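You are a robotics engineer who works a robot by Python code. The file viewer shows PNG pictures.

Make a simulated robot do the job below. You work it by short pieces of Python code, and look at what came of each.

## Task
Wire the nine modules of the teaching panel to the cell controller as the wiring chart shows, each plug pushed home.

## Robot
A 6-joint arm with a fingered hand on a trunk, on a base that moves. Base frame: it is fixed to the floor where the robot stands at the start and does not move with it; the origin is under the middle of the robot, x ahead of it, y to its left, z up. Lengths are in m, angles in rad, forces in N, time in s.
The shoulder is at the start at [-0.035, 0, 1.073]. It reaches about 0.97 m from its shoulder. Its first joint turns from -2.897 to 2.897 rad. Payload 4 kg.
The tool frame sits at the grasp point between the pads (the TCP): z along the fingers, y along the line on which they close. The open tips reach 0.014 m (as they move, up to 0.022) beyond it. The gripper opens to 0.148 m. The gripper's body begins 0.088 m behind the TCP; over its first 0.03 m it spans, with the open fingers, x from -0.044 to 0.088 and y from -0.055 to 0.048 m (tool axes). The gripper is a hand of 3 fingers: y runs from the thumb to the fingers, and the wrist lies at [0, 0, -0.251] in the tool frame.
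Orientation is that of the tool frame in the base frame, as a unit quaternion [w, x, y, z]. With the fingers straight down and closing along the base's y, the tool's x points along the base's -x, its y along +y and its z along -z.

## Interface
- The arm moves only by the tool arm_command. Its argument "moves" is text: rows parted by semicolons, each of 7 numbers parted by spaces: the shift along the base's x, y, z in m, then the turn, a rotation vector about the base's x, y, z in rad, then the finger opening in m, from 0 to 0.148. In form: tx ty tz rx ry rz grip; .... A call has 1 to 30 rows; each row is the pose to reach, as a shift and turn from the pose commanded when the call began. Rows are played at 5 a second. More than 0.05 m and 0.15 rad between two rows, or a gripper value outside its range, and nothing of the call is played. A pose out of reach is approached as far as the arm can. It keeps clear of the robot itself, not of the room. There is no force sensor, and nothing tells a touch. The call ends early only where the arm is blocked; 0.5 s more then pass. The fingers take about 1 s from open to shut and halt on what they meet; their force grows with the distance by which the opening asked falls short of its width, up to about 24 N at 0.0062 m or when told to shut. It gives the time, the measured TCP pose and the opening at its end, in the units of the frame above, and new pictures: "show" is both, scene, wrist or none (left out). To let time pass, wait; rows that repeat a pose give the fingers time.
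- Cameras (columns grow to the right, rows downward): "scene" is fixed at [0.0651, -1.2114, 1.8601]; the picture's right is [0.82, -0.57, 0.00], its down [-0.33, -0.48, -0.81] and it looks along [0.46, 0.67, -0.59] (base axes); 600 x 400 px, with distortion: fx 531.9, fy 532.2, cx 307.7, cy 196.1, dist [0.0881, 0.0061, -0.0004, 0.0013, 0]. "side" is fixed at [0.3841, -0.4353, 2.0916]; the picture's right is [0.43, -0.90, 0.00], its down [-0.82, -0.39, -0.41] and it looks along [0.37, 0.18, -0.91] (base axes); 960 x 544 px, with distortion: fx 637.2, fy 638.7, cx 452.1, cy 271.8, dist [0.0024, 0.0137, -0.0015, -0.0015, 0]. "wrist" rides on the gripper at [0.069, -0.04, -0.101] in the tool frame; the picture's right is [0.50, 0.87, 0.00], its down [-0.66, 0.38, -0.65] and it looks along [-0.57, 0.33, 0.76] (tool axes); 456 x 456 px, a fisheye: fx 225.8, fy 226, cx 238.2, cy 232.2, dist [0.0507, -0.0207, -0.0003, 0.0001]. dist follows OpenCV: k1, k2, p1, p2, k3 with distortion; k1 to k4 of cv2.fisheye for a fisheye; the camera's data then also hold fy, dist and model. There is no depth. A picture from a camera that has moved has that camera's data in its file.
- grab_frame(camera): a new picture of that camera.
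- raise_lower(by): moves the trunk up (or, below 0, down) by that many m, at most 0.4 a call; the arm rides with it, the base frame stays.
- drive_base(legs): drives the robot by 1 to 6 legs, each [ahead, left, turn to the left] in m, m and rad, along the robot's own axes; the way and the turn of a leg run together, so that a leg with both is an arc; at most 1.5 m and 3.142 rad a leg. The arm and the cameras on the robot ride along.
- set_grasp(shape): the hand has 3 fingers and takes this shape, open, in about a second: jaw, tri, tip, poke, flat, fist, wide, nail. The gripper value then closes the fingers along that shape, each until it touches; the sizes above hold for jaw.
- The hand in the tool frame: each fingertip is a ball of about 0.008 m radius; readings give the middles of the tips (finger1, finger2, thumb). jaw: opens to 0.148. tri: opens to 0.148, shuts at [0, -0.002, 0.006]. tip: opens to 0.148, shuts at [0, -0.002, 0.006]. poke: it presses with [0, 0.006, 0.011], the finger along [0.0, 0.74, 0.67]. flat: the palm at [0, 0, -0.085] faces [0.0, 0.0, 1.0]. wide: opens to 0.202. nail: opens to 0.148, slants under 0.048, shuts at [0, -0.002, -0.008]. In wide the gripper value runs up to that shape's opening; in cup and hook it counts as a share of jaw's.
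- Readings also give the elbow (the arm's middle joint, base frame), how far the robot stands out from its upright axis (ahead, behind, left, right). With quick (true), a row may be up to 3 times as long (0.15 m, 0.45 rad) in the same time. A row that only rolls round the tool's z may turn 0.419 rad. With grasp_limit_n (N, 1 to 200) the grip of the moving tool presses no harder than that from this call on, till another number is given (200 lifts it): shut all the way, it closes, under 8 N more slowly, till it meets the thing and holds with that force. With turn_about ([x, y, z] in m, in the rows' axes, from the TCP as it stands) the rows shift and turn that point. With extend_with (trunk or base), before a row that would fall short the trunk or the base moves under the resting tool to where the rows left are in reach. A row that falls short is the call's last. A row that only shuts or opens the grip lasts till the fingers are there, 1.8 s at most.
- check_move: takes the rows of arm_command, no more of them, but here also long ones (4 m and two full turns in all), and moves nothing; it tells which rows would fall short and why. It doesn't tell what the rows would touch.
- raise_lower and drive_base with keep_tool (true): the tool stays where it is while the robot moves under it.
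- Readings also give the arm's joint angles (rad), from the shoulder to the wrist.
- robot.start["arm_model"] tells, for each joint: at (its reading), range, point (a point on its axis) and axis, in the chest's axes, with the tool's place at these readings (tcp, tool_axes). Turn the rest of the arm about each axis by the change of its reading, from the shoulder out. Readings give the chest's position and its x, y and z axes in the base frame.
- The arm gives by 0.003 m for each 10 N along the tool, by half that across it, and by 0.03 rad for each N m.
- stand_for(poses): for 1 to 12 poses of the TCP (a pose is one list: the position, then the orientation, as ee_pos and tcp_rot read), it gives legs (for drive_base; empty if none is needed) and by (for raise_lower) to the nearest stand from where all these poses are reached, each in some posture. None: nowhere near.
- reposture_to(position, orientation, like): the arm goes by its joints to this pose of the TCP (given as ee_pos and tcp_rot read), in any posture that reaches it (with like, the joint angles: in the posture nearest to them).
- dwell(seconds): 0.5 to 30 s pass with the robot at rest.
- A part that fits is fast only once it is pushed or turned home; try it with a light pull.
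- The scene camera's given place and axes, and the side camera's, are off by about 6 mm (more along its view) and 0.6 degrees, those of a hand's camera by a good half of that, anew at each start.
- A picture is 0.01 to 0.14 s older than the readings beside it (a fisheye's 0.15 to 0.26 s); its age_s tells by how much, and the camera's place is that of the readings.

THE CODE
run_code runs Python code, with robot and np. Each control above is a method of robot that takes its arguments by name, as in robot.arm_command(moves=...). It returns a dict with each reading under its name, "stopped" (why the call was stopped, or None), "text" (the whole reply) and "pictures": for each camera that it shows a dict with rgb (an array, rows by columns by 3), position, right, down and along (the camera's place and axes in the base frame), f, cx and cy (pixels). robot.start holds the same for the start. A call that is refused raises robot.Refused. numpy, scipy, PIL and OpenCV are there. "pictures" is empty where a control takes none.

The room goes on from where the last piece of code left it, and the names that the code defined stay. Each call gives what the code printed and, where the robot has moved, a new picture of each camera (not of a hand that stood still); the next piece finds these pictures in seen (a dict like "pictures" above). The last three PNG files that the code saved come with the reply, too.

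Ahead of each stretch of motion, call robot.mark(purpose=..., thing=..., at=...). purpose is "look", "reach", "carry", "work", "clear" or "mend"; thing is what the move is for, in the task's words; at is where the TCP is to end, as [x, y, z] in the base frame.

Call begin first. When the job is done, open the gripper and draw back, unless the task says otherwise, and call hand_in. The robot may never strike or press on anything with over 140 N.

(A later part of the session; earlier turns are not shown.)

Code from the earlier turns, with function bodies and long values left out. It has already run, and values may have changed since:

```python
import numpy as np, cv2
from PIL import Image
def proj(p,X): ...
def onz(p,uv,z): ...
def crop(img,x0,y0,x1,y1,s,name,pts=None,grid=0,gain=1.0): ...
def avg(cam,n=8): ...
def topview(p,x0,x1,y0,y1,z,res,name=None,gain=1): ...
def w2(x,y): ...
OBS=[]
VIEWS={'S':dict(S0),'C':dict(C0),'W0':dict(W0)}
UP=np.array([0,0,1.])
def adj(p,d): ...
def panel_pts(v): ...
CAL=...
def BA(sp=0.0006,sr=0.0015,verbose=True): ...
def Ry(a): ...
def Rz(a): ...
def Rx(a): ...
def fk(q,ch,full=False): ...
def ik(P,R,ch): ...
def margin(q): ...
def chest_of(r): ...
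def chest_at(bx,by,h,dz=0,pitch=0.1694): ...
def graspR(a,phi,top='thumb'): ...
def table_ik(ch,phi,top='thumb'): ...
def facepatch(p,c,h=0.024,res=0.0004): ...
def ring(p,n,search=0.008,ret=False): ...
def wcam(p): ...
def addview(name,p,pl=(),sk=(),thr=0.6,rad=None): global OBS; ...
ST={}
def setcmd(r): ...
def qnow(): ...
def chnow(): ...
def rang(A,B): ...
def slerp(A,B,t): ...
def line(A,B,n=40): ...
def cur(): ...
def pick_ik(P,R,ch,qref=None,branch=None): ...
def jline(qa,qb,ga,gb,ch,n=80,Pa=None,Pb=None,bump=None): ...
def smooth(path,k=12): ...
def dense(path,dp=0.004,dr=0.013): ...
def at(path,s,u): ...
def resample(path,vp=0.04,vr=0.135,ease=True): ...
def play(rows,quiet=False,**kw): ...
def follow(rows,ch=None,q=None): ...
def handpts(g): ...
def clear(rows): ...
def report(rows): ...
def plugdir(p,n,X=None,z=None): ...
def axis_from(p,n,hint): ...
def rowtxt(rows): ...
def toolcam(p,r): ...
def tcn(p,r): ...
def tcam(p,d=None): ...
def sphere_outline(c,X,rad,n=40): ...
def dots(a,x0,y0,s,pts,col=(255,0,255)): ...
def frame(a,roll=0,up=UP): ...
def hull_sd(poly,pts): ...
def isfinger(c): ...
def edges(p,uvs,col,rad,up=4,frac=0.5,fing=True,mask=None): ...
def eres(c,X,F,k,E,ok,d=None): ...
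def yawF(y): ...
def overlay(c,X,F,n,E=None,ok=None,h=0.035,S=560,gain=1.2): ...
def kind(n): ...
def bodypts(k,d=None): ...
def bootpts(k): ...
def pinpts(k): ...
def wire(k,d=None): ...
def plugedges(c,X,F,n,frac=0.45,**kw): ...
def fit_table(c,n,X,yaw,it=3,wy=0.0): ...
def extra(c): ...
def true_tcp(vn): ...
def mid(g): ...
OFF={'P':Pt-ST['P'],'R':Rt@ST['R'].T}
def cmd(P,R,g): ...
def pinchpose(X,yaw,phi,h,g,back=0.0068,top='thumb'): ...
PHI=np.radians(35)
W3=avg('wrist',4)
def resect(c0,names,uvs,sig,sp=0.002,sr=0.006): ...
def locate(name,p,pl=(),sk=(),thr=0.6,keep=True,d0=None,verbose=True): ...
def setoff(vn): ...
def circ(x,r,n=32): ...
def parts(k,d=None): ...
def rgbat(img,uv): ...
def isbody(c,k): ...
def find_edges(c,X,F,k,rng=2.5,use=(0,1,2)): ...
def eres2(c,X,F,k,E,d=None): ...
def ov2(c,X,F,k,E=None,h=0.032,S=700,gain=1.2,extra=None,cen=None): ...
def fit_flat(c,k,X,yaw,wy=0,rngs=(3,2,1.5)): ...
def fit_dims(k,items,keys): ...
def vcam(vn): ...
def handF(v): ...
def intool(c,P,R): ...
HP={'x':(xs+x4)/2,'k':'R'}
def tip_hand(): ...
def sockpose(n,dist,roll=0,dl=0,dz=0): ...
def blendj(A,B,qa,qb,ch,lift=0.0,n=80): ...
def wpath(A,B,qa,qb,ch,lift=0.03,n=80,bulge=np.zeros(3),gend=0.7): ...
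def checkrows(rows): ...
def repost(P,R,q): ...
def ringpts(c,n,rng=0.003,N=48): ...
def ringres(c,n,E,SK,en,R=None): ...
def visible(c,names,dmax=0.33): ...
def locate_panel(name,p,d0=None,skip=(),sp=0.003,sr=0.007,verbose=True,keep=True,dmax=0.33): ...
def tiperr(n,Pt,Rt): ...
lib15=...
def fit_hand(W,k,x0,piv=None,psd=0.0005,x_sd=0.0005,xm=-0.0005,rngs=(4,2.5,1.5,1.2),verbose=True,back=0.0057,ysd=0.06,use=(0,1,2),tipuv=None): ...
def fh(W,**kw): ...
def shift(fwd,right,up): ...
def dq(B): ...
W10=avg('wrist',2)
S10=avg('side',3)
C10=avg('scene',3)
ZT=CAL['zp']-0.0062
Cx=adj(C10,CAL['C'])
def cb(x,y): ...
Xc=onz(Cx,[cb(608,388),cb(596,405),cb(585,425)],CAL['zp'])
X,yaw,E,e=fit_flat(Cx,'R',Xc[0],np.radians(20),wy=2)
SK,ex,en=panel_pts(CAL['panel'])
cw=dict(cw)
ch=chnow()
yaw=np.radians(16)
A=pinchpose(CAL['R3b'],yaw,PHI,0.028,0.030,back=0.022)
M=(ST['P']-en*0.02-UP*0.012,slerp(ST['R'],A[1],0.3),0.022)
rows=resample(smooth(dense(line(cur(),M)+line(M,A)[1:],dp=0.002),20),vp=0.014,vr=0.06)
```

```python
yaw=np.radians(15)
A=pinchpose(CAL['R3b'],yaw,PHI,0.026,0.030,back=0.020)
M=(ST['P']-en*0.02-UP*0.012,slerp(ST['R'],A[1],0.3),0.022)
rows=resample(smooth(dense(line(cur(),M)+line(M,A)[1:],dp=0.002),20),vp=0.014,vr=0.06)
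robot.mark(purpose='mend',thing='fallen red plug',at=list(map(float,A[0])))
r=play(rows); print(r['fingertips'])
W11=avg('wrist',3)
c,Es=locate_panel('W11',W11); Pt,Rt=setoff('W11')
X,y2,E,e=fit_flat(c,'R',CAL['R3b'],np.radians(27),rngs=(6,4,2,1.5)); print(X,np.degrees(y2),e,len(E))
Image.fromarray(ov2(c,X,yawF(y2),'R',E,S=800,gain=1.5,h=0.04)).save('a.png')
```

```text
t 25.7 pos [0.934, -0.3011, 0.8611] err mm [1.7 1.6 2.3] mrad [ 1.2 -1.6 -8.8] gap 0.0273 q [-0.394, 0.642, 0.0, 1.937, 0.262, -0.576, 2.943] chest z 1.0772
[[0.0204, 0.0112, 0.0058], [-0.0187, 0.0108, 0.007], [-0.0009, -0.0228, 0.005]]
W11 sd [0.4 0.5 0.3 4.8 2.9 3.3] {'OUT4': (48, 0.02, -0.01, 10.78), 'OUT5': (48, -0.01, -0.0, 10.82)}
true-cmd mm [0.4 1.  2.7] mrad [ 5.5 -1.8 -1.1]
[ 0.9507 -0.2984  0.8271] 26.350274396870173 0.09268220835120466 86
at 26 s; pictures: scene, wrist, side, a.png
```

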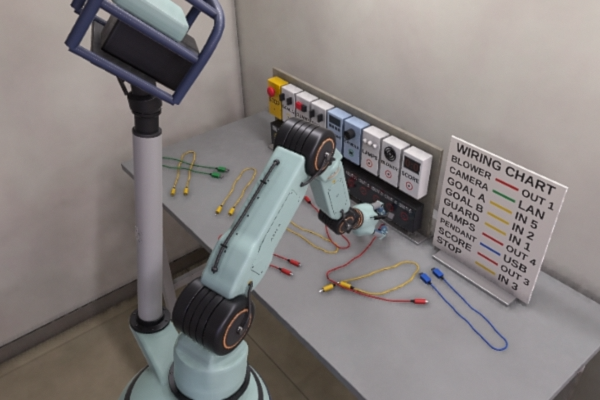

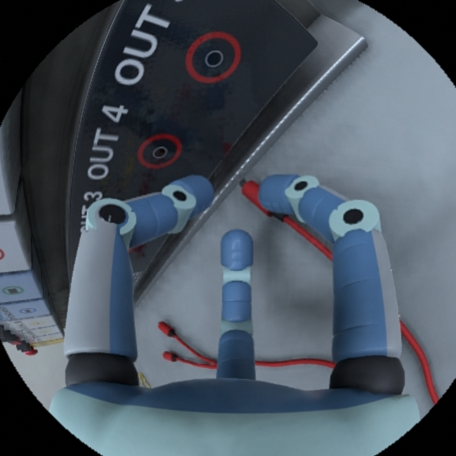

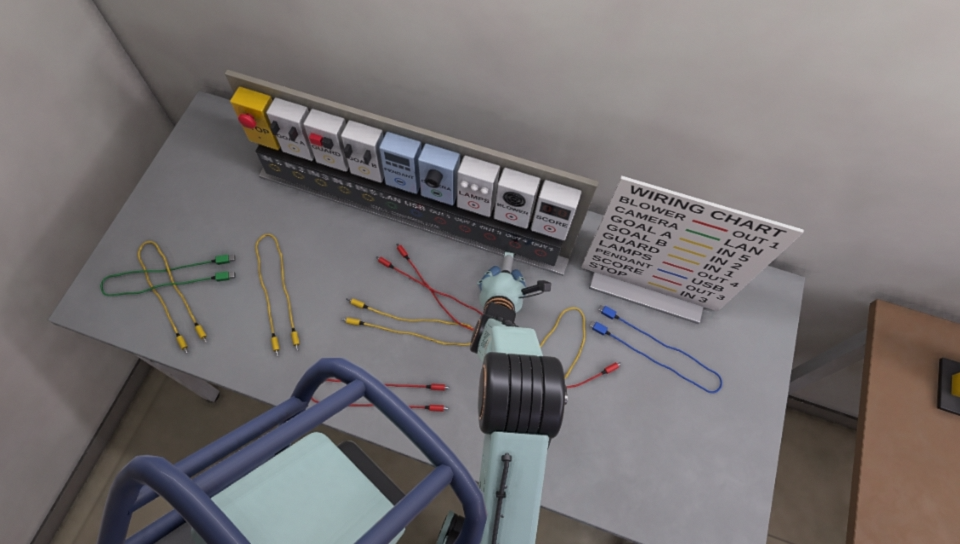

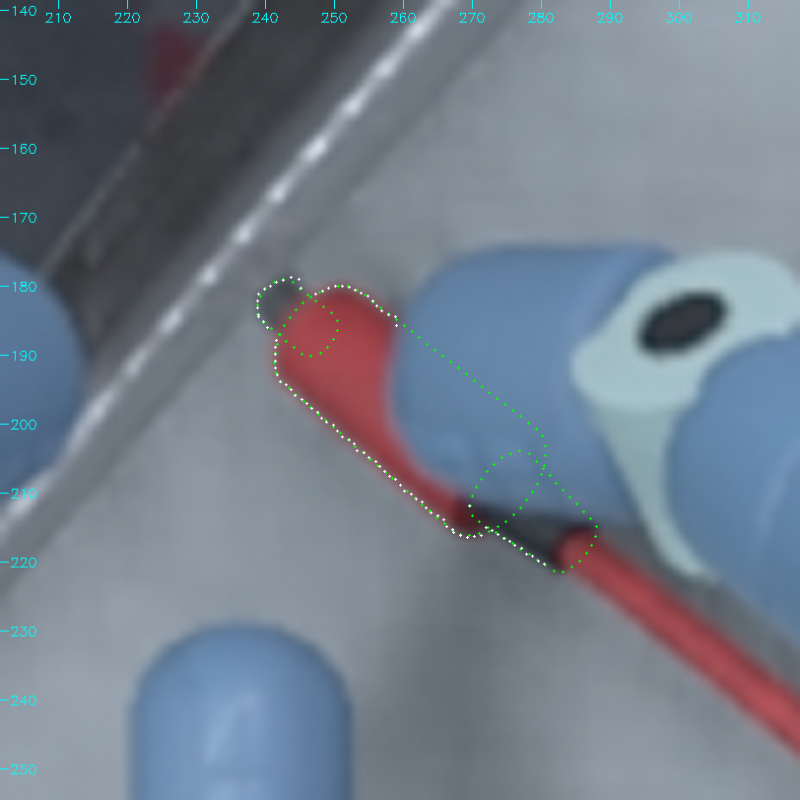

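```python
a26=np.array([np.cos(y2),np.sin(y2),0]); lf=np.cross(UP,a26)
Xp=X-a26*0.006+lf*0.001
A=pinchpose(Xp,yaw,PHI,0.014,0.028,back=0.002); B=pinchpose(Xp,yaw,PHI,0.0062,0.024,back=0)
rows=resample(smooth(dense(line(cur(),A)+line(A,B)[1:],dp=0.001),6),vp=0.008)
r=play(rows,grasp_limit_n=5); print(r['fingertips'])
W12=avg('wrist',3)
c,Es=locate_panel('W12',W12); Pt,Rt=setoff('W12')
print([ (Pt+Rt@np.array(f)-[0,0,ZT]).round(4) for f in r['fingertips']])
X,y2,E,e=fit_flat(c,'R',X,y2); print(X,np.degrees(y2),e,len(E))
Image.fromarray(np.hstack([ov2(c,X,yawF(y2),'R',E,S=800,gain=1.3,h=0.045),crop(W3['rgb'],170,140,330,300,5,None,gain=1.3,grid=10)])).save('a.png')
```

```text
t 27.1 pos [0.9461, -0.2996, 0.8379] err mm [0.8 1.4 1.9] mrad [ 2.8  0.5 -0.4] gap 0.0245 q [-0.384, 0.709, 0.0, 1.873, 0.239, -0.571, 2.95] chest z 1.0772
[[0.0166, 0.0091, 0.0053], [-0.0171, 0.0091, 0.0045], [0.0007, -0.02, 0.0059]]
W12 sd [0.3 0.3 0.2 4.  2.6 3. ] {'OUT4': (46, 0.02, -0.0, 10.81), 'OUT5': (48, -0.01, -0.0, 10.81)}
true-cmd mm [0.2 1.6 4.2] mrad [ 4.8 -1.1  8.6]
[array([ 0.9491, -0.3156,  0.0088]), array([ 0.9394, -0.2833,  0.0092]), array([ 0.9614, -0.2956,  0.0323])]
[ 0.9507 -0.2985  0.8271] 26.466321666034005 0.15282340263593497 138
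at 27 s; pictures: scene, wrist, side, a.png
```

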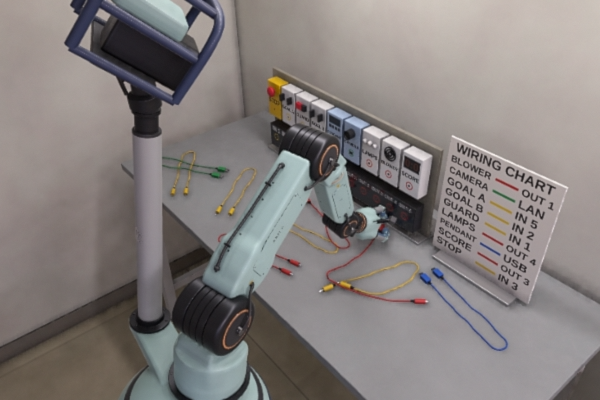

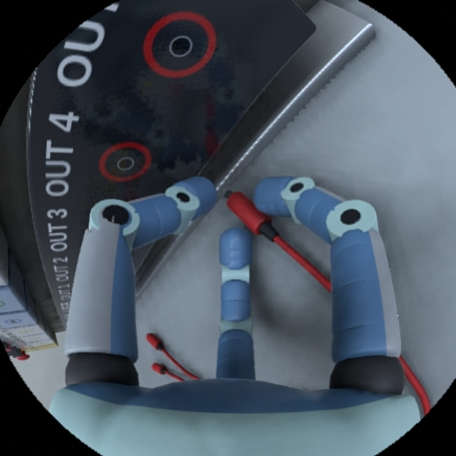

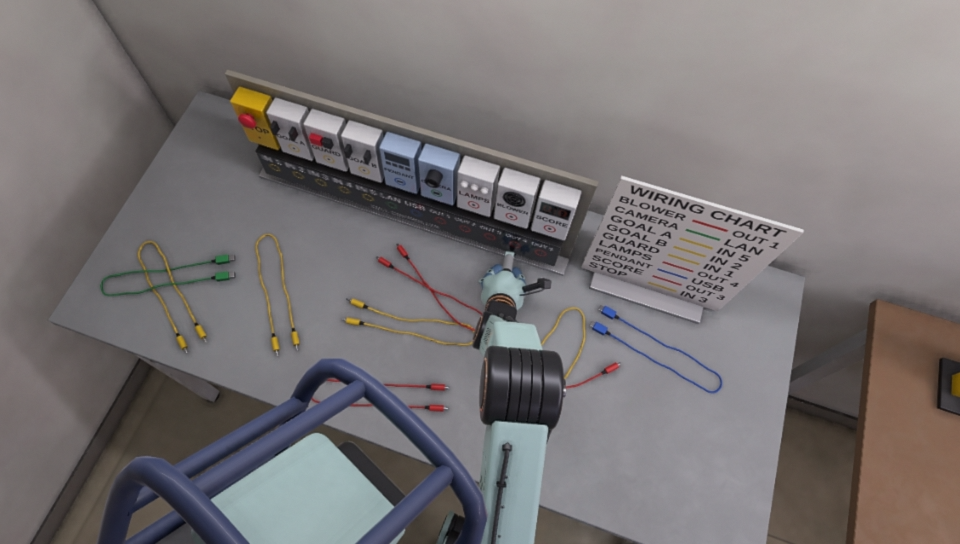

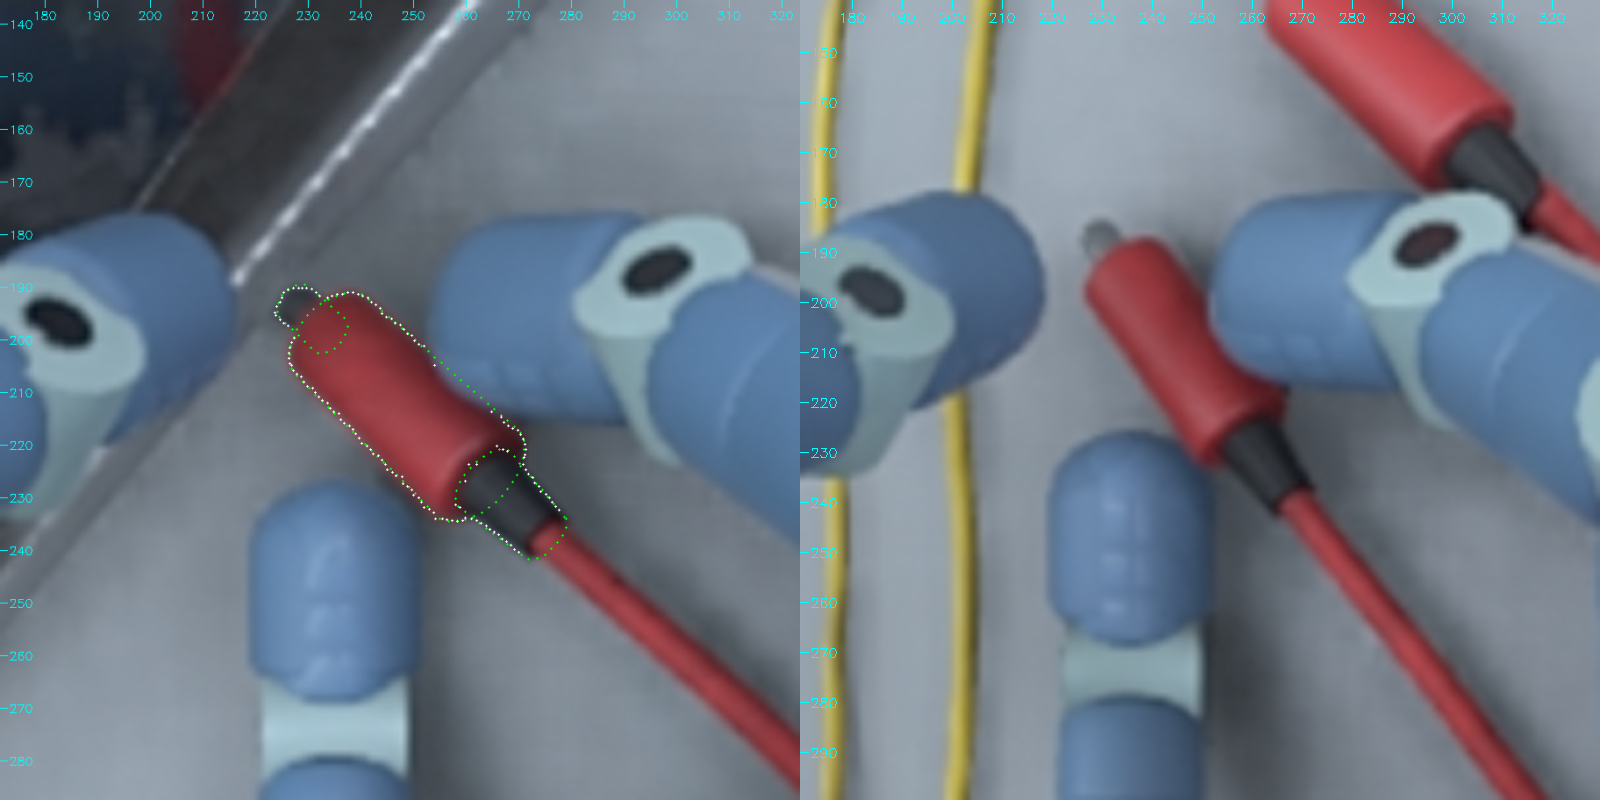

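```python
B=(ST['P']-UP*0.0012+np.array([np.cos(yaw),np.sin(yaw),0])*(-0.001),ST['R'],0.016)
r=play([B,(B[0],B[1],0.008)],grasp_limit_n=5); print(r['fingertips'])
W13=avg('wrist',3)
c,Es=locate_panel('W13',W13); Pt,Rt=setoff('W13')
print([ (Pt+Rt@np.array(f)-[0,0,ZT]).round(4) for f in r['fingertips']])
Xh=Rt.T@(X-Pt); Fh=Rt.T@yawF(y2); x0=np.r_[Xh,np.arctan2(-Fh[1,0],Fh[2,0]),np.arcsin(-Fh[0,0]),0]; print(x0)
HP['x']=x0; xx=fh(W13,ysd=0.3,x_sd=0.001,rngs=(6,4,2.5,1.5,1.2)); print('plug in world',Pt+Rt@xx[:3]-[0,0,ZT],Rt@handF(xx[3:])[:,0])
Image.fromarray(ov2(tcam(W13),xx[:3],handF(xx[3:]),'R',HP['E'],S=900,gain=1.3,h=0.04)).save('a.png')
```

```text
t 32.4 pos [0.9444, -0.3001, 0.8377] err mm [0.1 1.1 2.9] mrad [ 2.5  3.  -0.3] gap 0.0202 q [-0.384, 0.71, 0.0, 1.878, 0.236, -0.576, 2.951] chest z 1.0772
[[0.0129, 0.0073, 0.0043], [-0.0124, 0.0064, 0.0043], [0.0004, -0.0131, 0.0037]]
W13 sd [0.3 0.3 0.2 3.8 2.6 2.9] {'OUT3': (15, -0.25, 0.04, 10.8), 'OUT4': (47, 0.05, -0.01, 10.82), 'OUT5': (44, -0.02, -0.0, 10.82)}
true-cmd mm [0.3 1.6 2.6] mrad [3.3 1.  6.9]
[array([ 0.9474, -0.3123,  0.008 ]), array([ 0.9411, -0.2878,  0.0087]), array([ 0.9549, -0.2972,  0.025 ])]
[0.0005 0.0048 0.0109 0.6144 0.1921 0.    ]
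centre [-1.   5.5 11.4] pitch/yaw/roll [36.5  7.2 -0. ] sd [0.5 0.3 0.8 1.2 0.7 0.1] pinch [-0.3  8.9  6.9] tip [-3.9 -7.7 29.4] n [50, 2, 36] med 0.18
plug in world [ 0.9503 -0.297   0.0054] [0.9223 0.3858 0.0228]
at 33 s; pictures: scene, wrist, side, a.png
```

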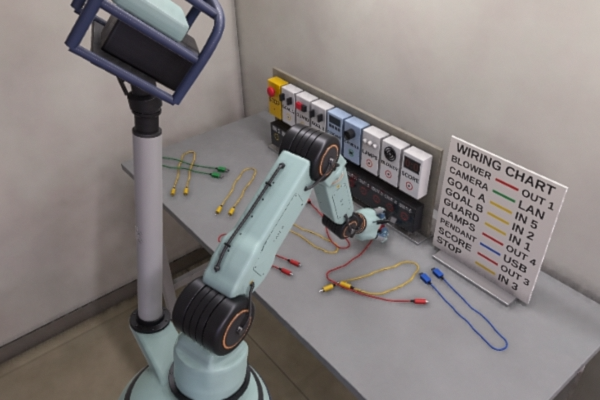

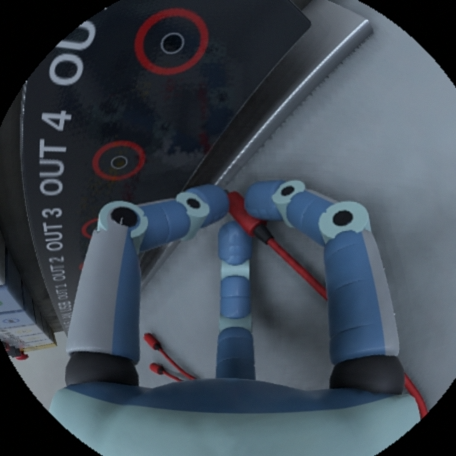

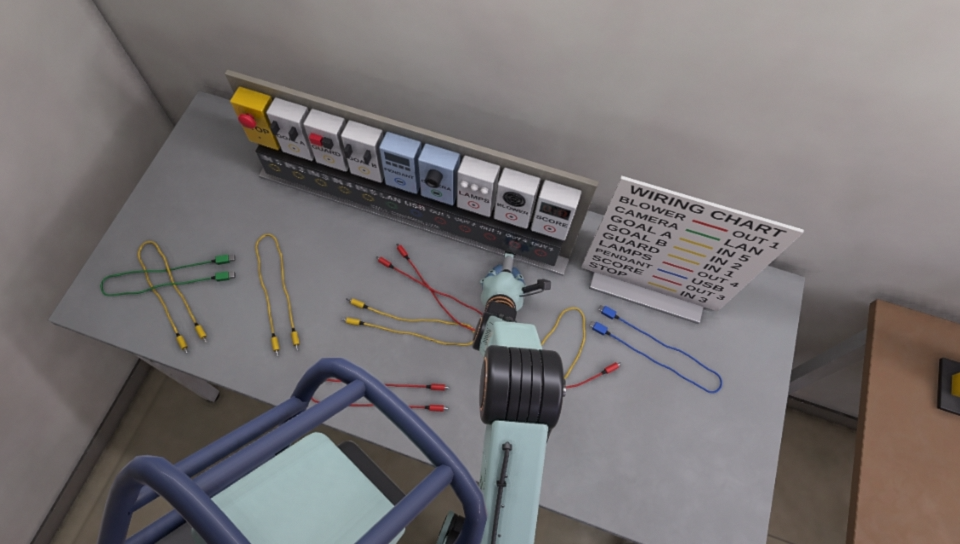

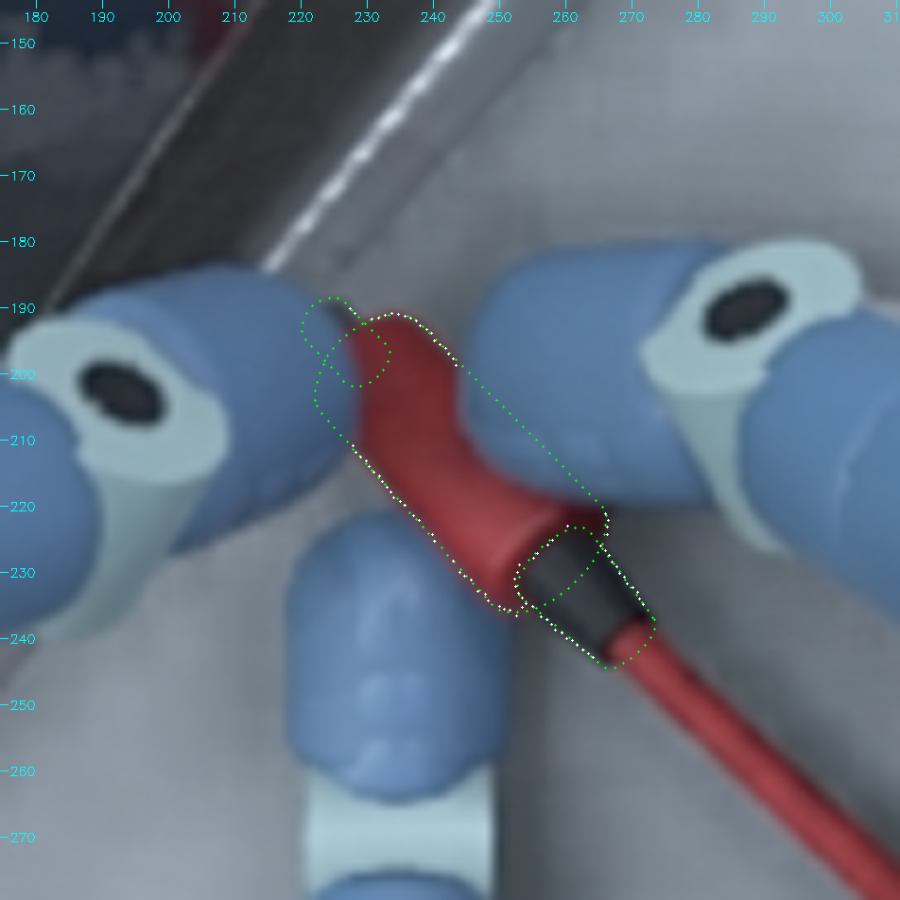

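```python
g=ST['g']; OFF['P']=np.array([0.0008,0.0005,0.0]); OFF['R']=np.eye(3)
A=cmd(*sockpose('OUT4',0.028),g); B=cmd(*sockpose('OUT4',0.012),g)
M=(ST['P']+UP*0.02-en*0.006,ST['R'],g)
rows=resample(smooth(dense(line(cur(),M)+line(M,A)[1:]+line(A,B)[1:],dp=0.002),14),vp=0.014,vr=0.06); Q=report(rows)
robot.mark(purpose='carry',thing='red lead plug to OUT 4',at=list(map(float,B[0])))
r=play(rows); print(r['fingertips'])
def look_sock(vn,n,show=True,skip=(),**kw):
    W=avg('wrist',2); c,Es=locate_panel(vn,W,verbose=False,skip=skip); Pt,Rt=setoff(vn)
    kw.setdefault('ysd',0.3); kw.setdefault('use',(0,2)); xx=fh(W,**kw); e=tiperr(n,Pt,Rt); t_,F_=tip_hand(); SK,ex,en=panel_pts(CAL['panel'])
    if show:
        u=proj(tcam(W),t_)[0]
        Image.fromarray(np.hstack([ov2(tcam(W),xx[:3],F_,HP['k'],HP['E'],S=700,gain=1.6,h=0.036,extra=[t_,Rt.T@(SK[n]-Pt)],cen=xx[:3]+F_[:,0]*0.003),crop(W['rgb'],u[0]-25,u[1]-25,int(u[0]-25)+50,int(u[1]-25)+50,14,None,gain=1.8,grid=10)])).save('a.png')
    return e
e=look_sock('W14','OUT4')
```

```text
rows 9 clear table/panel/chart/wall [0.001 0.011 0.114 0.888]
 margin 0.05 max dq [0.03 0.03 0.   0.03 0.14 0.01 0.09] end q [-0.51  0.57  0.    1.86  0.99 -0.57  2.49]
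t 34.9 pos [0.9359, -0.3024, 0.9084] err mm [-0.1  1.   2.9] mrad [ 3.8 -4.  -3. ] gap 0.0202 q [-0.51, 0.572, 0.0, 1.862, 0.99, -0.571, 2.499] chest z 1.0772
[[0.0129, 0.0073, 0.0043], [-0.0124, 0.0064, 0.0043], [0.0004, -0.0131, 0.0037]]
true-cmd mm [-0.6  1.1  2.1] mrad [ 6.2 -4.7 -3.1]
centre [-1.   5.1 11.8] pitch/yaw/roll [41.2  6.  -0. ] sd [0.4 0.3 0.6 1.4 0.8 0.1] pinch [-0.4  8.8  7.5] tip [-3.4 -9.6 28.6] n [45, 0, 35] med 0.16
tip: gap 12.89 right -0.14 up 4.18 mm | axis right 1.4 up 4.9 roll -0.3 deg
at 35 s; pictures: scene, wrist, side, a.png
```

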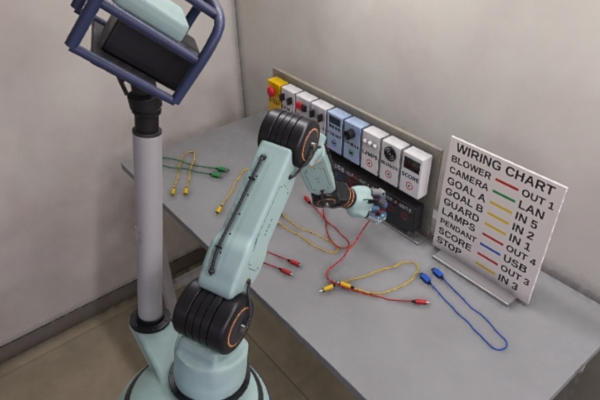

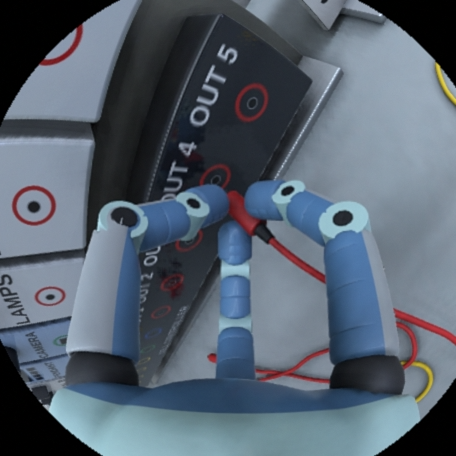

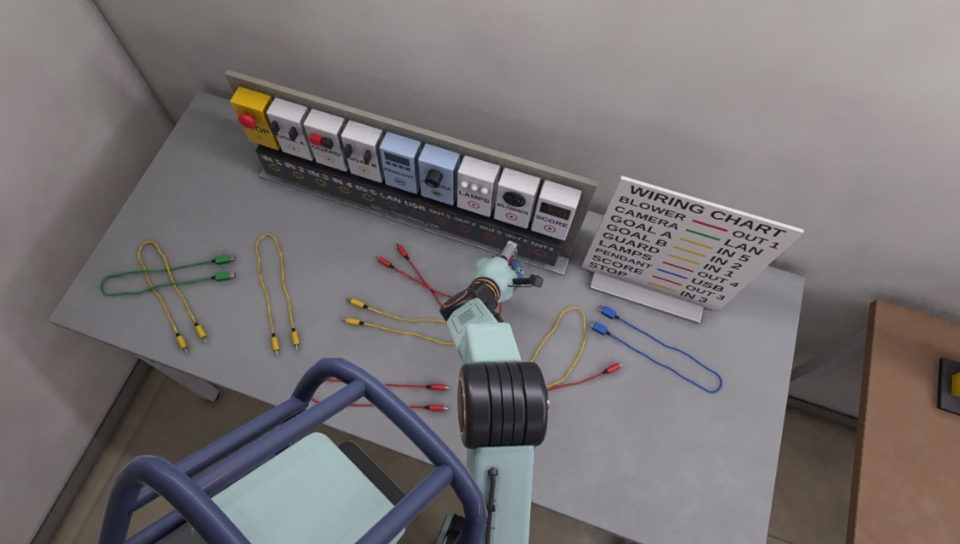

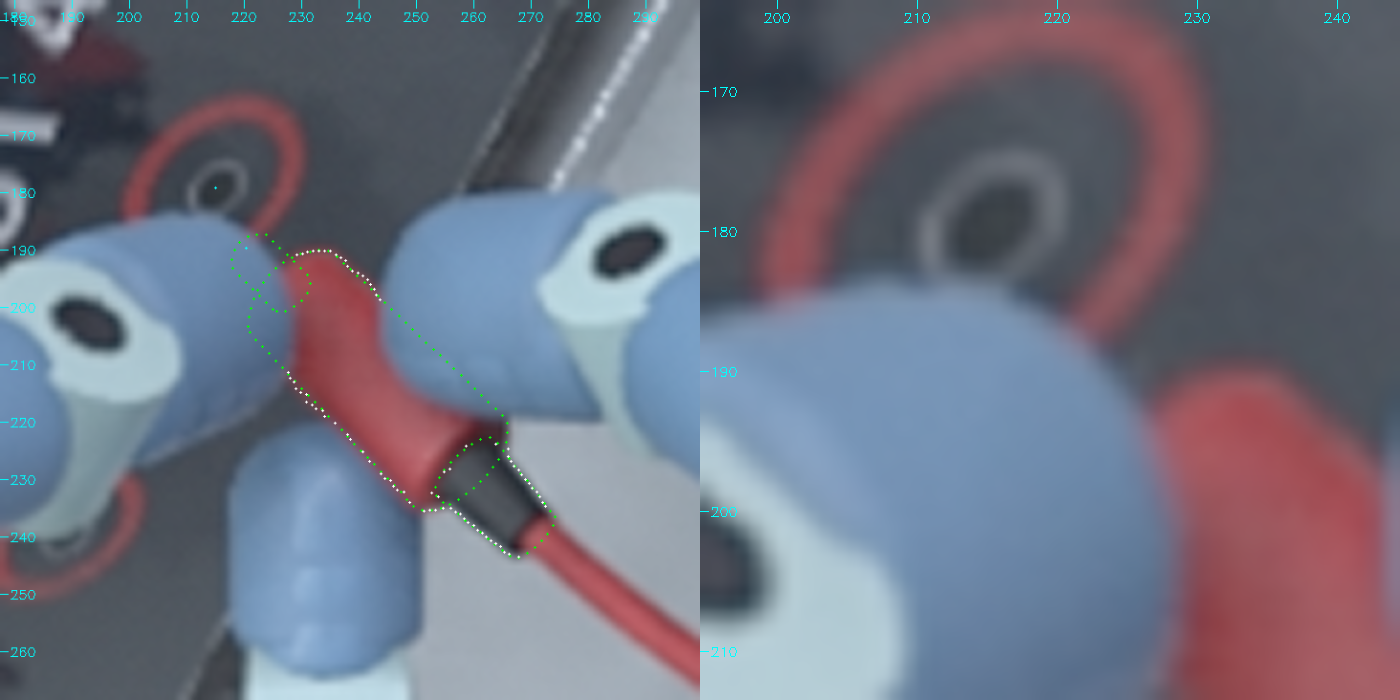

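```python
def to_hand(X,Fw,Pt,Rt):
    Xh=Rt.T@(X-Pt); Fh=Rt.T@Fw; p=np.arctan2(-Fh[1,0],Fh[2,0]); y=np.arcsin(-Fh[0,0]); M=handF([p,y,0]).T@Fh
    return np.r_[Xh,p,y,np.arctan2(M[2,1],M[1,1])]
def pivot(x,back=0.0057): return x[:3]-handF(x[3:])[:,0]*back
c13=vcam('W13'); P13,R13=true_tcp('W13'); X13,y13,E13,e13=fit_flat(c13,'R',X,y2); x13=to_hand(X13,yawF(y13),P13,R13); print(X13,np.degrees(y13),e13,x13[:3]*1000,np.degrees(x13[3:]),pivot(x13)*1000)
piv=pivot(x13); Pt,Rt=true_tcp('W14'); W14=VIEWS['W14']
HP['x']=x13
fh(W13,piv=piv,psd=0.0003,ysd=0.3,use=(0,2),x_sd=1)
fh(W14,piv=piv,psd=0.0003,ysd=0.3,use=(0,2),x_sd=1); e=tiperr('OUT4',Pt,Rt)
Image.fromarray(np.hstack([crop(W['rgb'],210,180,285,255,10,None,gain=1.5,grid=10) for W in (W13,W14)])).save('a.png')
```

```text
[ 0.9497 -0.2978  0.8271] 23.41341820816441 0.1890259925733062 [-0.3937  5.27   10.3386] [35.1985  7.9564  0.084 ] [0.3953 8.5239 5.7256]
centre [-0.4  5.2 10.4] pitch/yaw/roll [36.   7.6  0.1] sd [0.2 0.2 0.2 0.9 0.5 0.1] pinch [0.4 8.5 5.8] tip [-3.3 -7.9 28.4] n [51, 0, 38] med 0.15
centre [-0.1  4.7 10.3] pitch/yaw/roll [39.7  6.9  0.1] sd [0.2 0.2 0.2 1.2 0.6 0.1] pinch [0.5 8.3 6. ] tip [-2.9 -9.6 27.5] n [53, 0, 38] med 0.24
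tip: gap 13.84 right 0.25 up 4.80 mm | axis right 0.5 up 3.5 roll -0.0 deg
at 35 s; pictures: a.png
```

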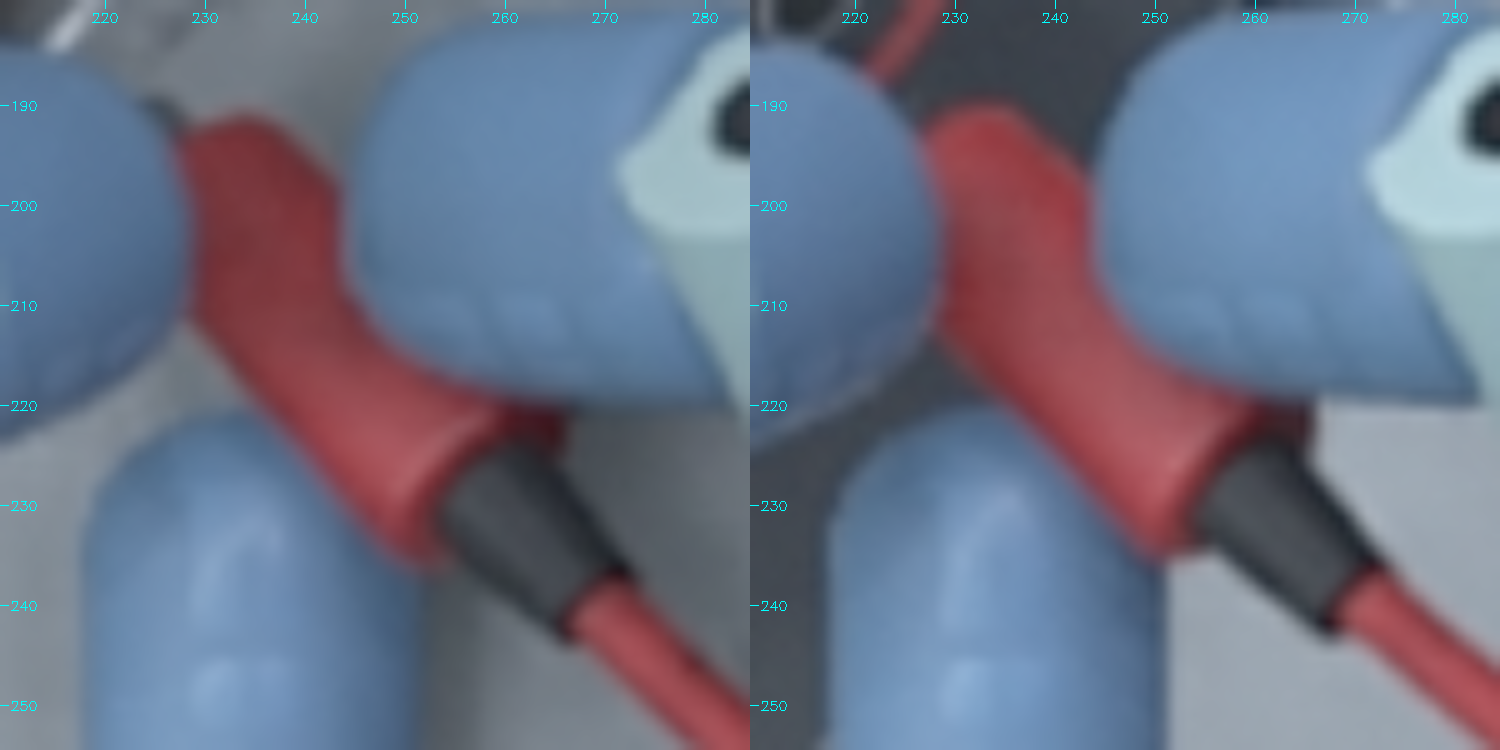

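```python
src=lib15.replace("ysd=0.06,","ysd=0.06,y0=0.0,").replace("v[4]/ysd","(v[4]-y0)/ysd"); exec(src); lib15b=src
src14=open('lib14.py').read()
GAM=[1.0]
src14b=src14.replace("p=prof[i]; g=np.linalg.norm(p[4:]-p[:-4],axis=1);","p=prof[i]; pl_=128*(np.maximum(p,0)/128)**GAM[0]; g0=np.linalg.norm(p[4:]-p[:-4],axis=1); g=np.linalg.norm(pl_[4:]-pl_[:-4],axis=1); g=g*g0.max()/(g.max()+1e-9);")
exec(src14b)
for gm in (1.0,1.6,2.2):
    GAM[0]=gm; print('gamma',gm)
    for W in (W13,W14):
        HP['x']=x13; fh(W,piv=piv,psd=0.003,ysd=0.3,y0=x13[4],use=(0,2),x_sd=1)
    for W in (W13,W14):
        HP['x']=x13; fh(W,piv=piv,psd=0.0004,ysd=0.008,y0=x13[4],use=(0,2),x_sd=1)
    e=tiperr('OUT4',Pt,Rt)
```

```text
gamma 1.0
centre [-0.7  5.4 10.9] pitch/yaw/roll [36.4  7.3  0.1] sd [0.5 0.3 0.8 1.2 0.7 0.1] pinch [-0.   8.7  6.4] tip [-3.6 -7.9 28.9] n [51, 0, 36] med 0.17
centre [-0.2  4.6 10.6] pitch/yaw/roll [38.2  7.6  0.1] sd [0.6 0.4 0.9 1.7 0.9 0.1] pinch [0.6 8.1 6.1] tip [-3.2 -9.2 28.1] n [51, 0, 33] med 0.16
centre [-0.4  5.2 10.4] pitch/yaw/roll [35.5  7.9  0.1] sd [0.2 0.2 0.3 0.8 0.4 0.1] pinch [0.4 8.5 5.8] tip [-3.5 -7.7 28.5] n [52, 0, 37] med 0.18
centre [-0.2  4.7 10.4] pitch/yaw/roll [38.1  7.8  0.1] sd [0.2 0.2 0.3 0.8 0.4 0.1] pinch [0.6 8.2 6. ] tip [-3.2 -9.1 27.9] n [51, 0, 33] med 0.14
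tip: gap 13.75 right -0.08 up 4.12 mm | axis right -0.3 up 1.9 roll 0.2 deg
gamma 1.6
centre [0.2 4.8 9.4] pitch/yaw/roll [35.2  8.1  0.1] sd [0.6 0.4 0.9 1.6 0.9 0.1] pinch [1.  8.  4.8] tip [-2.9 -8.1 27.6] n [46, 0, 32] med 0.15
centre [0.1 4.5 9.8] pitch/yaw/roll [37.6  8.2  0.1] sd [0.6 0.4 0.9 1.9 1.  0.1] pinch [1.  8.  5.4] tip [-3.1 -9.1 27.4] n [46, 0, 31] med 0.14
centre [-0.3  5.1 10.3] pitch/yaw/roll [35.5  7.8  0.1] sd [0.2 0.2 0.3 0.8 0.4 0.1] pinch [0.5 8.4 5.7] tip [-3.4 -7.8 28.4] n [49, 0, 33] med 0.18
centre [-0.2  4.8 10.3] pitch/yaw/roll [38.3  7.9  0.1] sd [0.2 0.2 0.3 0.9 0.4 0.1] pinch [0.6 8.3 5.9] tip [-3.3 -9.  27.8] n [46, 0, 34] med 0.12
tip: gap 13.90 right -0.17 up 4.18 mm | axis right -0.4 up 2.1 roll 0.2 deg
gamma 2.2
centre [0.4 4.7 9.1] pitch/yaw/roll [36.8  7.   0.1] sd [0.7 0.5 1.1 2.8 1.6 0.1] pinch [1.1 8.1 4.6] tip [-2.4 -8.6 27. ] n [44, 0, 27] med 0.14
centre [0.1 4.6 9.8] pitch/yaw/roll [37.9  8.2  0.1] sd [0.6 0.4 1.  2.1 1.2 0.1] pinch [0.9 8.1 5.4] tip [-3.1 -9.1 27.4] n [43, 0, 33] med 0.18
centre [-0.2  5.1 10.2] pitch/yaw/roll [35.5  7.8  0.1] sd [0.2 0.2 0.3 0.9 0.4 0.1] pinch [0.6 8.4 5.6] tip [-3.2 -7.9 28.3] n [49, 0, 33] med 0.29
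centre [-0.2  4.8 10.2] pitch/yaw/roll [38.4  7.9  0.1] sd [0.2 0.2 0.3 0.9 0.4 0.1] pinch [0.6 8.3 5.8] tip [-3.3 -9.  27.7] n [45, 0, 33] med 0.17
tip: gap 13.99 right -0.24 up 4.20 mm | axis right -0.5 up 2.2 roll 0.2 deg
at 35 s; pictures: none, as the robot has not moved
```

```python
GAM[0]=1.3
HP.update(piv=piv,y0=x13[4])
def look2(vn,n,**kw):
    kw.setdefault('psd',0.0004); kw.setdefault('ysd',0.01)
    return look_sock(vn,n,piv=HP['piv'],y0=HP['y0'],x_sd=1,**kw)
e=np.array([0.0139,-0.00015,0.00415])
A=shift(0.006,-e[1],-e[2]); B=shift(e[0]-0.003,-e[1],-e[2]-0.0002); print(dq(A),dq(B))
robot.mark(purpose='work',thing='red plug into OUT 4',at=list(map(float,B[0])))
r=play([A,B]); print(r['fingertips'])
e=look2('W15','OUT4')
```

```text
[  5.6  17.3   0.  -21.3  -2.1   5.3  -2.5] [  9.4  24.9   0.  -38.6   5.8  12.7 -15.3]
t 35.9 pos [0.9465, -0.3005, 0.9031] err mm [-0.3  1.9  1.9] mrad [ 6.4 -2.7 -4.9] gap 0.0202 q [-0.501, 0.599, 0.0, 1.824, 0.995, -0.557, 2.485] chest z 1.0772
[[0.0129, 0.0073, 0.0043], [-0.0124, 0.0064, 0.0043], [0.0004, -0.0131, 0.0037]]
true-cmd mm [-1.8  1.   1.5] mrad [ 6.4 -4.1 -2.8]
centre [-0.2  4.8 10.3] pitch/yaw/roll [38.5  7.8  0.1] sd [0.2 0.2 0.3 1.  0.5 0.1] pinch [0.6 8.3 5.9] tip [-3.2 -9.1 27.8] n [43, 0, 34] med 0.14
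tip: gap 4.10 right 0.01 up -0.68 mm | axis right -0.4 up 2.3 roll 0.2 deg
at 36 s; pictures: scene, wrist, side, a.png
```

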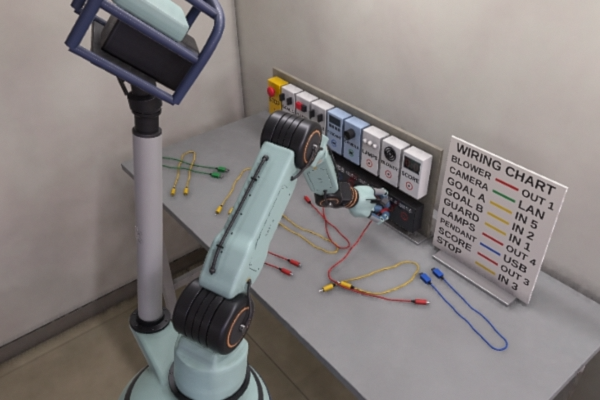

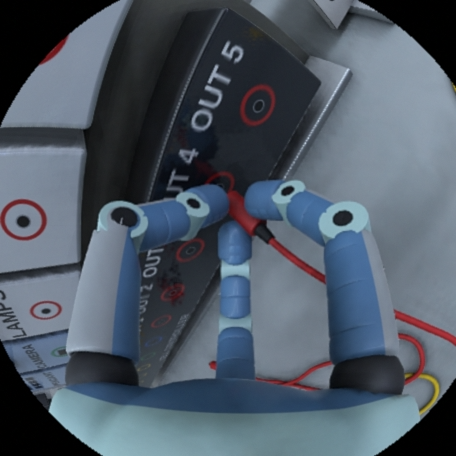

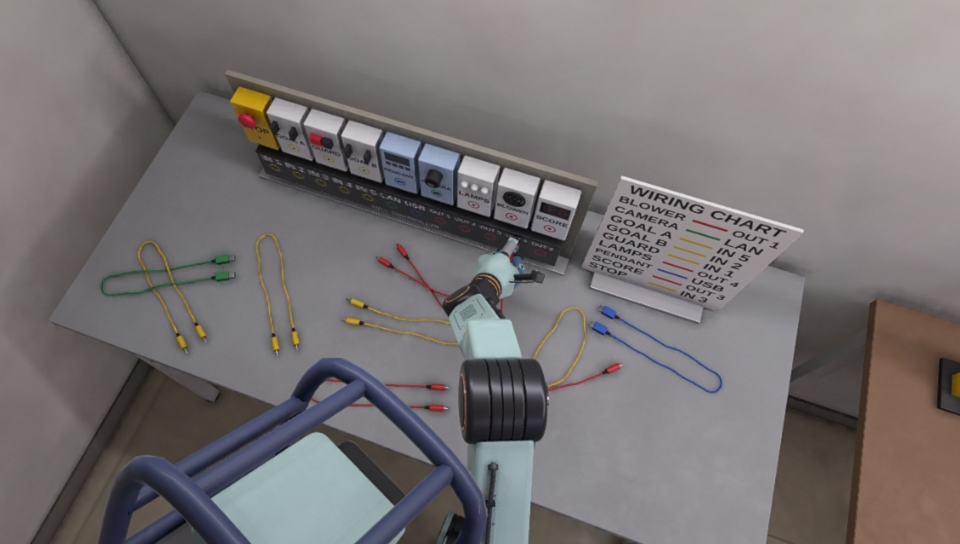

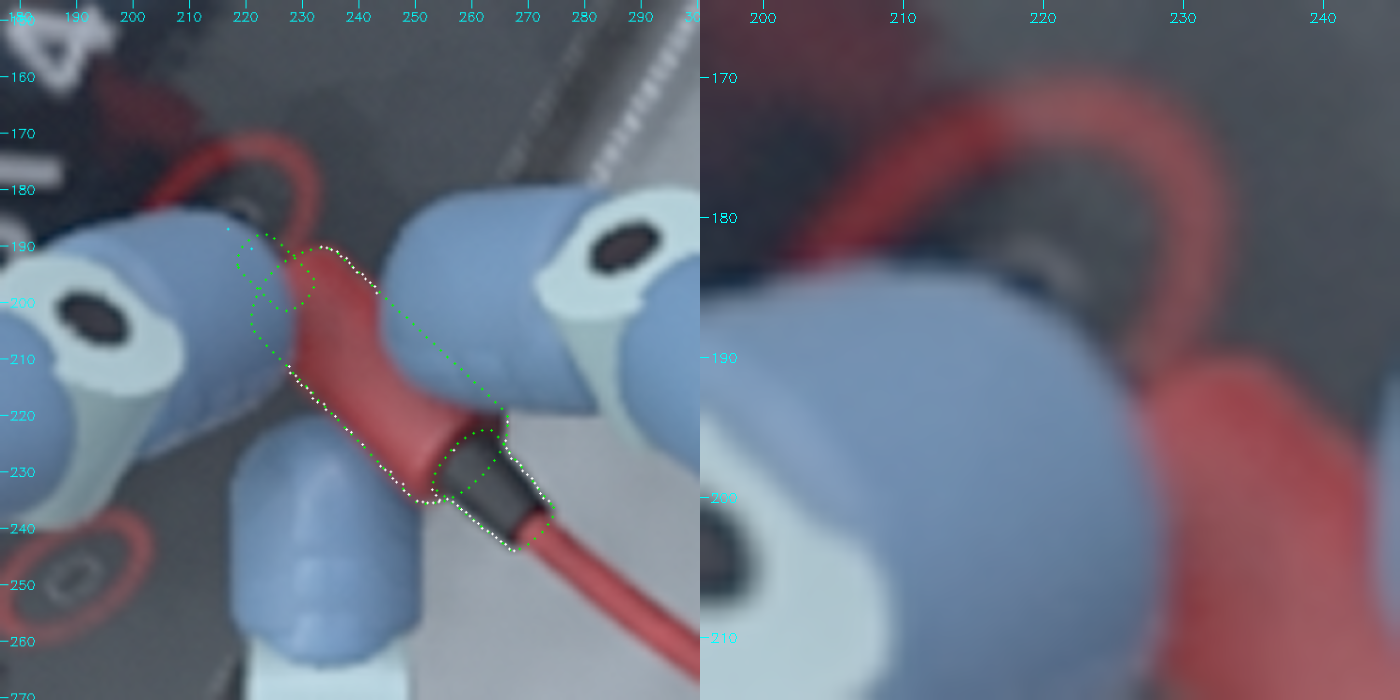

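```python
A=shift(0.003,-e[1],-e[2]-0.0001); B=shift(0.006,-e[1],-e[2]-0.0001); C=shift(e[0]+0.0048,-e[1],-e[2]-0.0001)
r=play([A,B,C]); print(r['fingertips'])
e=look2('W16','OUT4',psd=0.002)
```

```text
t 39.2 pos [0.9584, -0.3011, 0.9038] err mm [2.7 0.4 2.1] mrad [ 4.5 -4.6 -4.3] gap 0.0191 q [-0.492, 0.609, 0.0, 1.792, 1.012, -0.543, 2.457] chest z 1.0772
[[0.0095, 0.0042, 0.0025], [-0.0085, 0.0055, 0.0024], [0.0007, -0.0119, 0.0036]]
true-cmd mm [0.2 0.6 2.4] mrad [ 6.5 -5.2 -3. ]
numpy/_core/fromnumeric.py:3860: RuntimeWarning: Mean of empty slice.
  return _methods._mean(a, axis=axis, dtype=dtype,
numpy/_core/_methods.py:144: RuntimeWarning: invalid value encountered in scalar divide
  ret = ret.dtype.type(ret / rcount)
centre [-0.4  5.  10.1] pitch/yaw/roll [38.5  8.   0.1] sd [ 2.   2.4  2.3 17.1  0.6  0.1] pinch [0.4 8.5 5.7] tip [-3.5 -8.9 27.5] n [0, 0, 0] med nan
tip: gap -6.39 right 0.26 up 0.79 mm | axis right -0.5 up 2.4 roll 0.2 deg
at 39 s; pictures: scene, wrist, side, a.png
```

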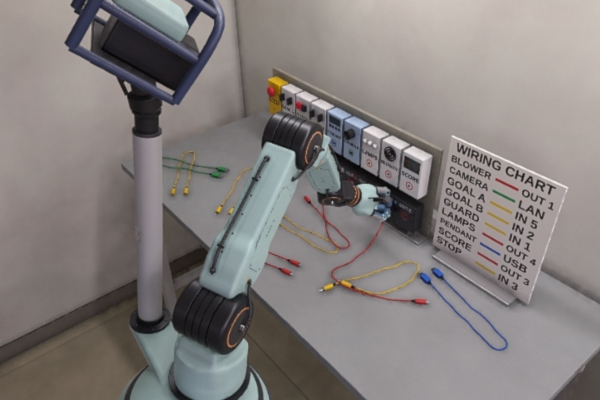

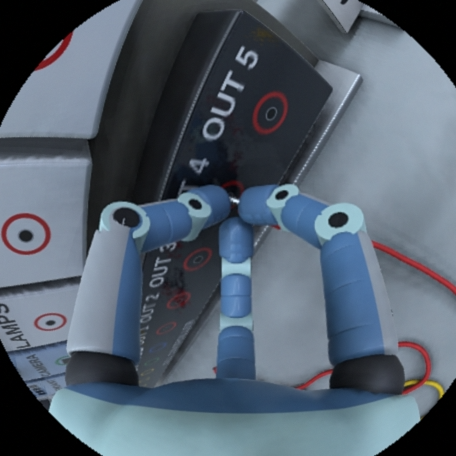

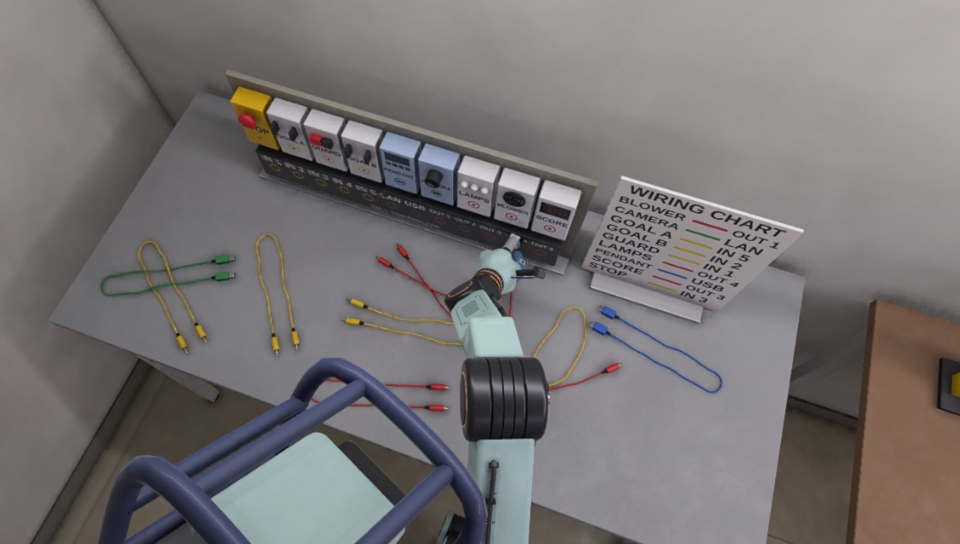

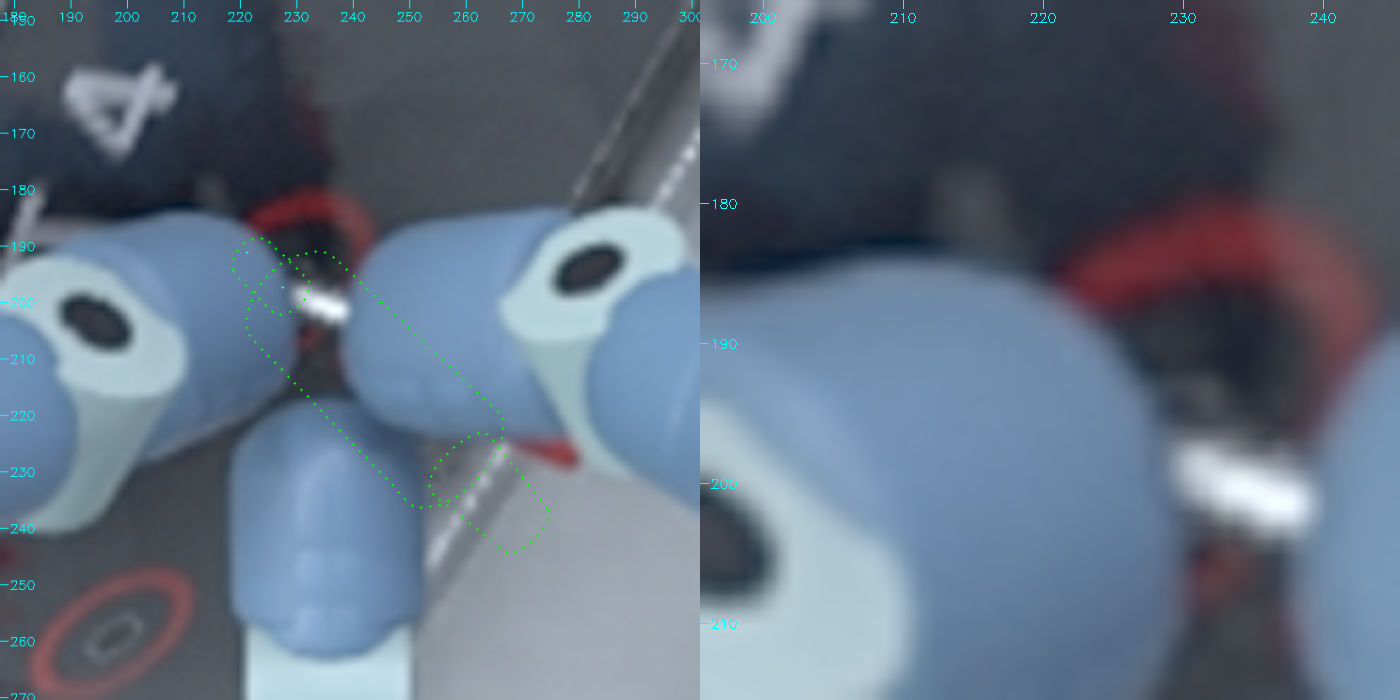

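```python
W16=avg('wrist',3); C16=avg('scene',6); S16=avg('side',4)
c=vcam('W16'); c['rgb']=W16['rgb']; SK,ex,en=panel_pts(CAL['panel'])
a1=crop(W16['rgb'],200,160,320,280,7,None,gain=1.5,grid=10,pts=proj(c,SK['OUT4']))
Cx=adj(C16,CAL['C']); a2=crop(C16['rgb'],360,190,420,250,14,None,gain=1.5,grid=10,pts=proj(Cx,SK['OUT4']))
Image.fromarray(np.hstack([a1,a2])).save('a.png')
crop(S16['rgb'],470,220,560,330,9,'b.png',gain=1.4);
```

```text
at 40 s; pictures: a.png, b.png
```

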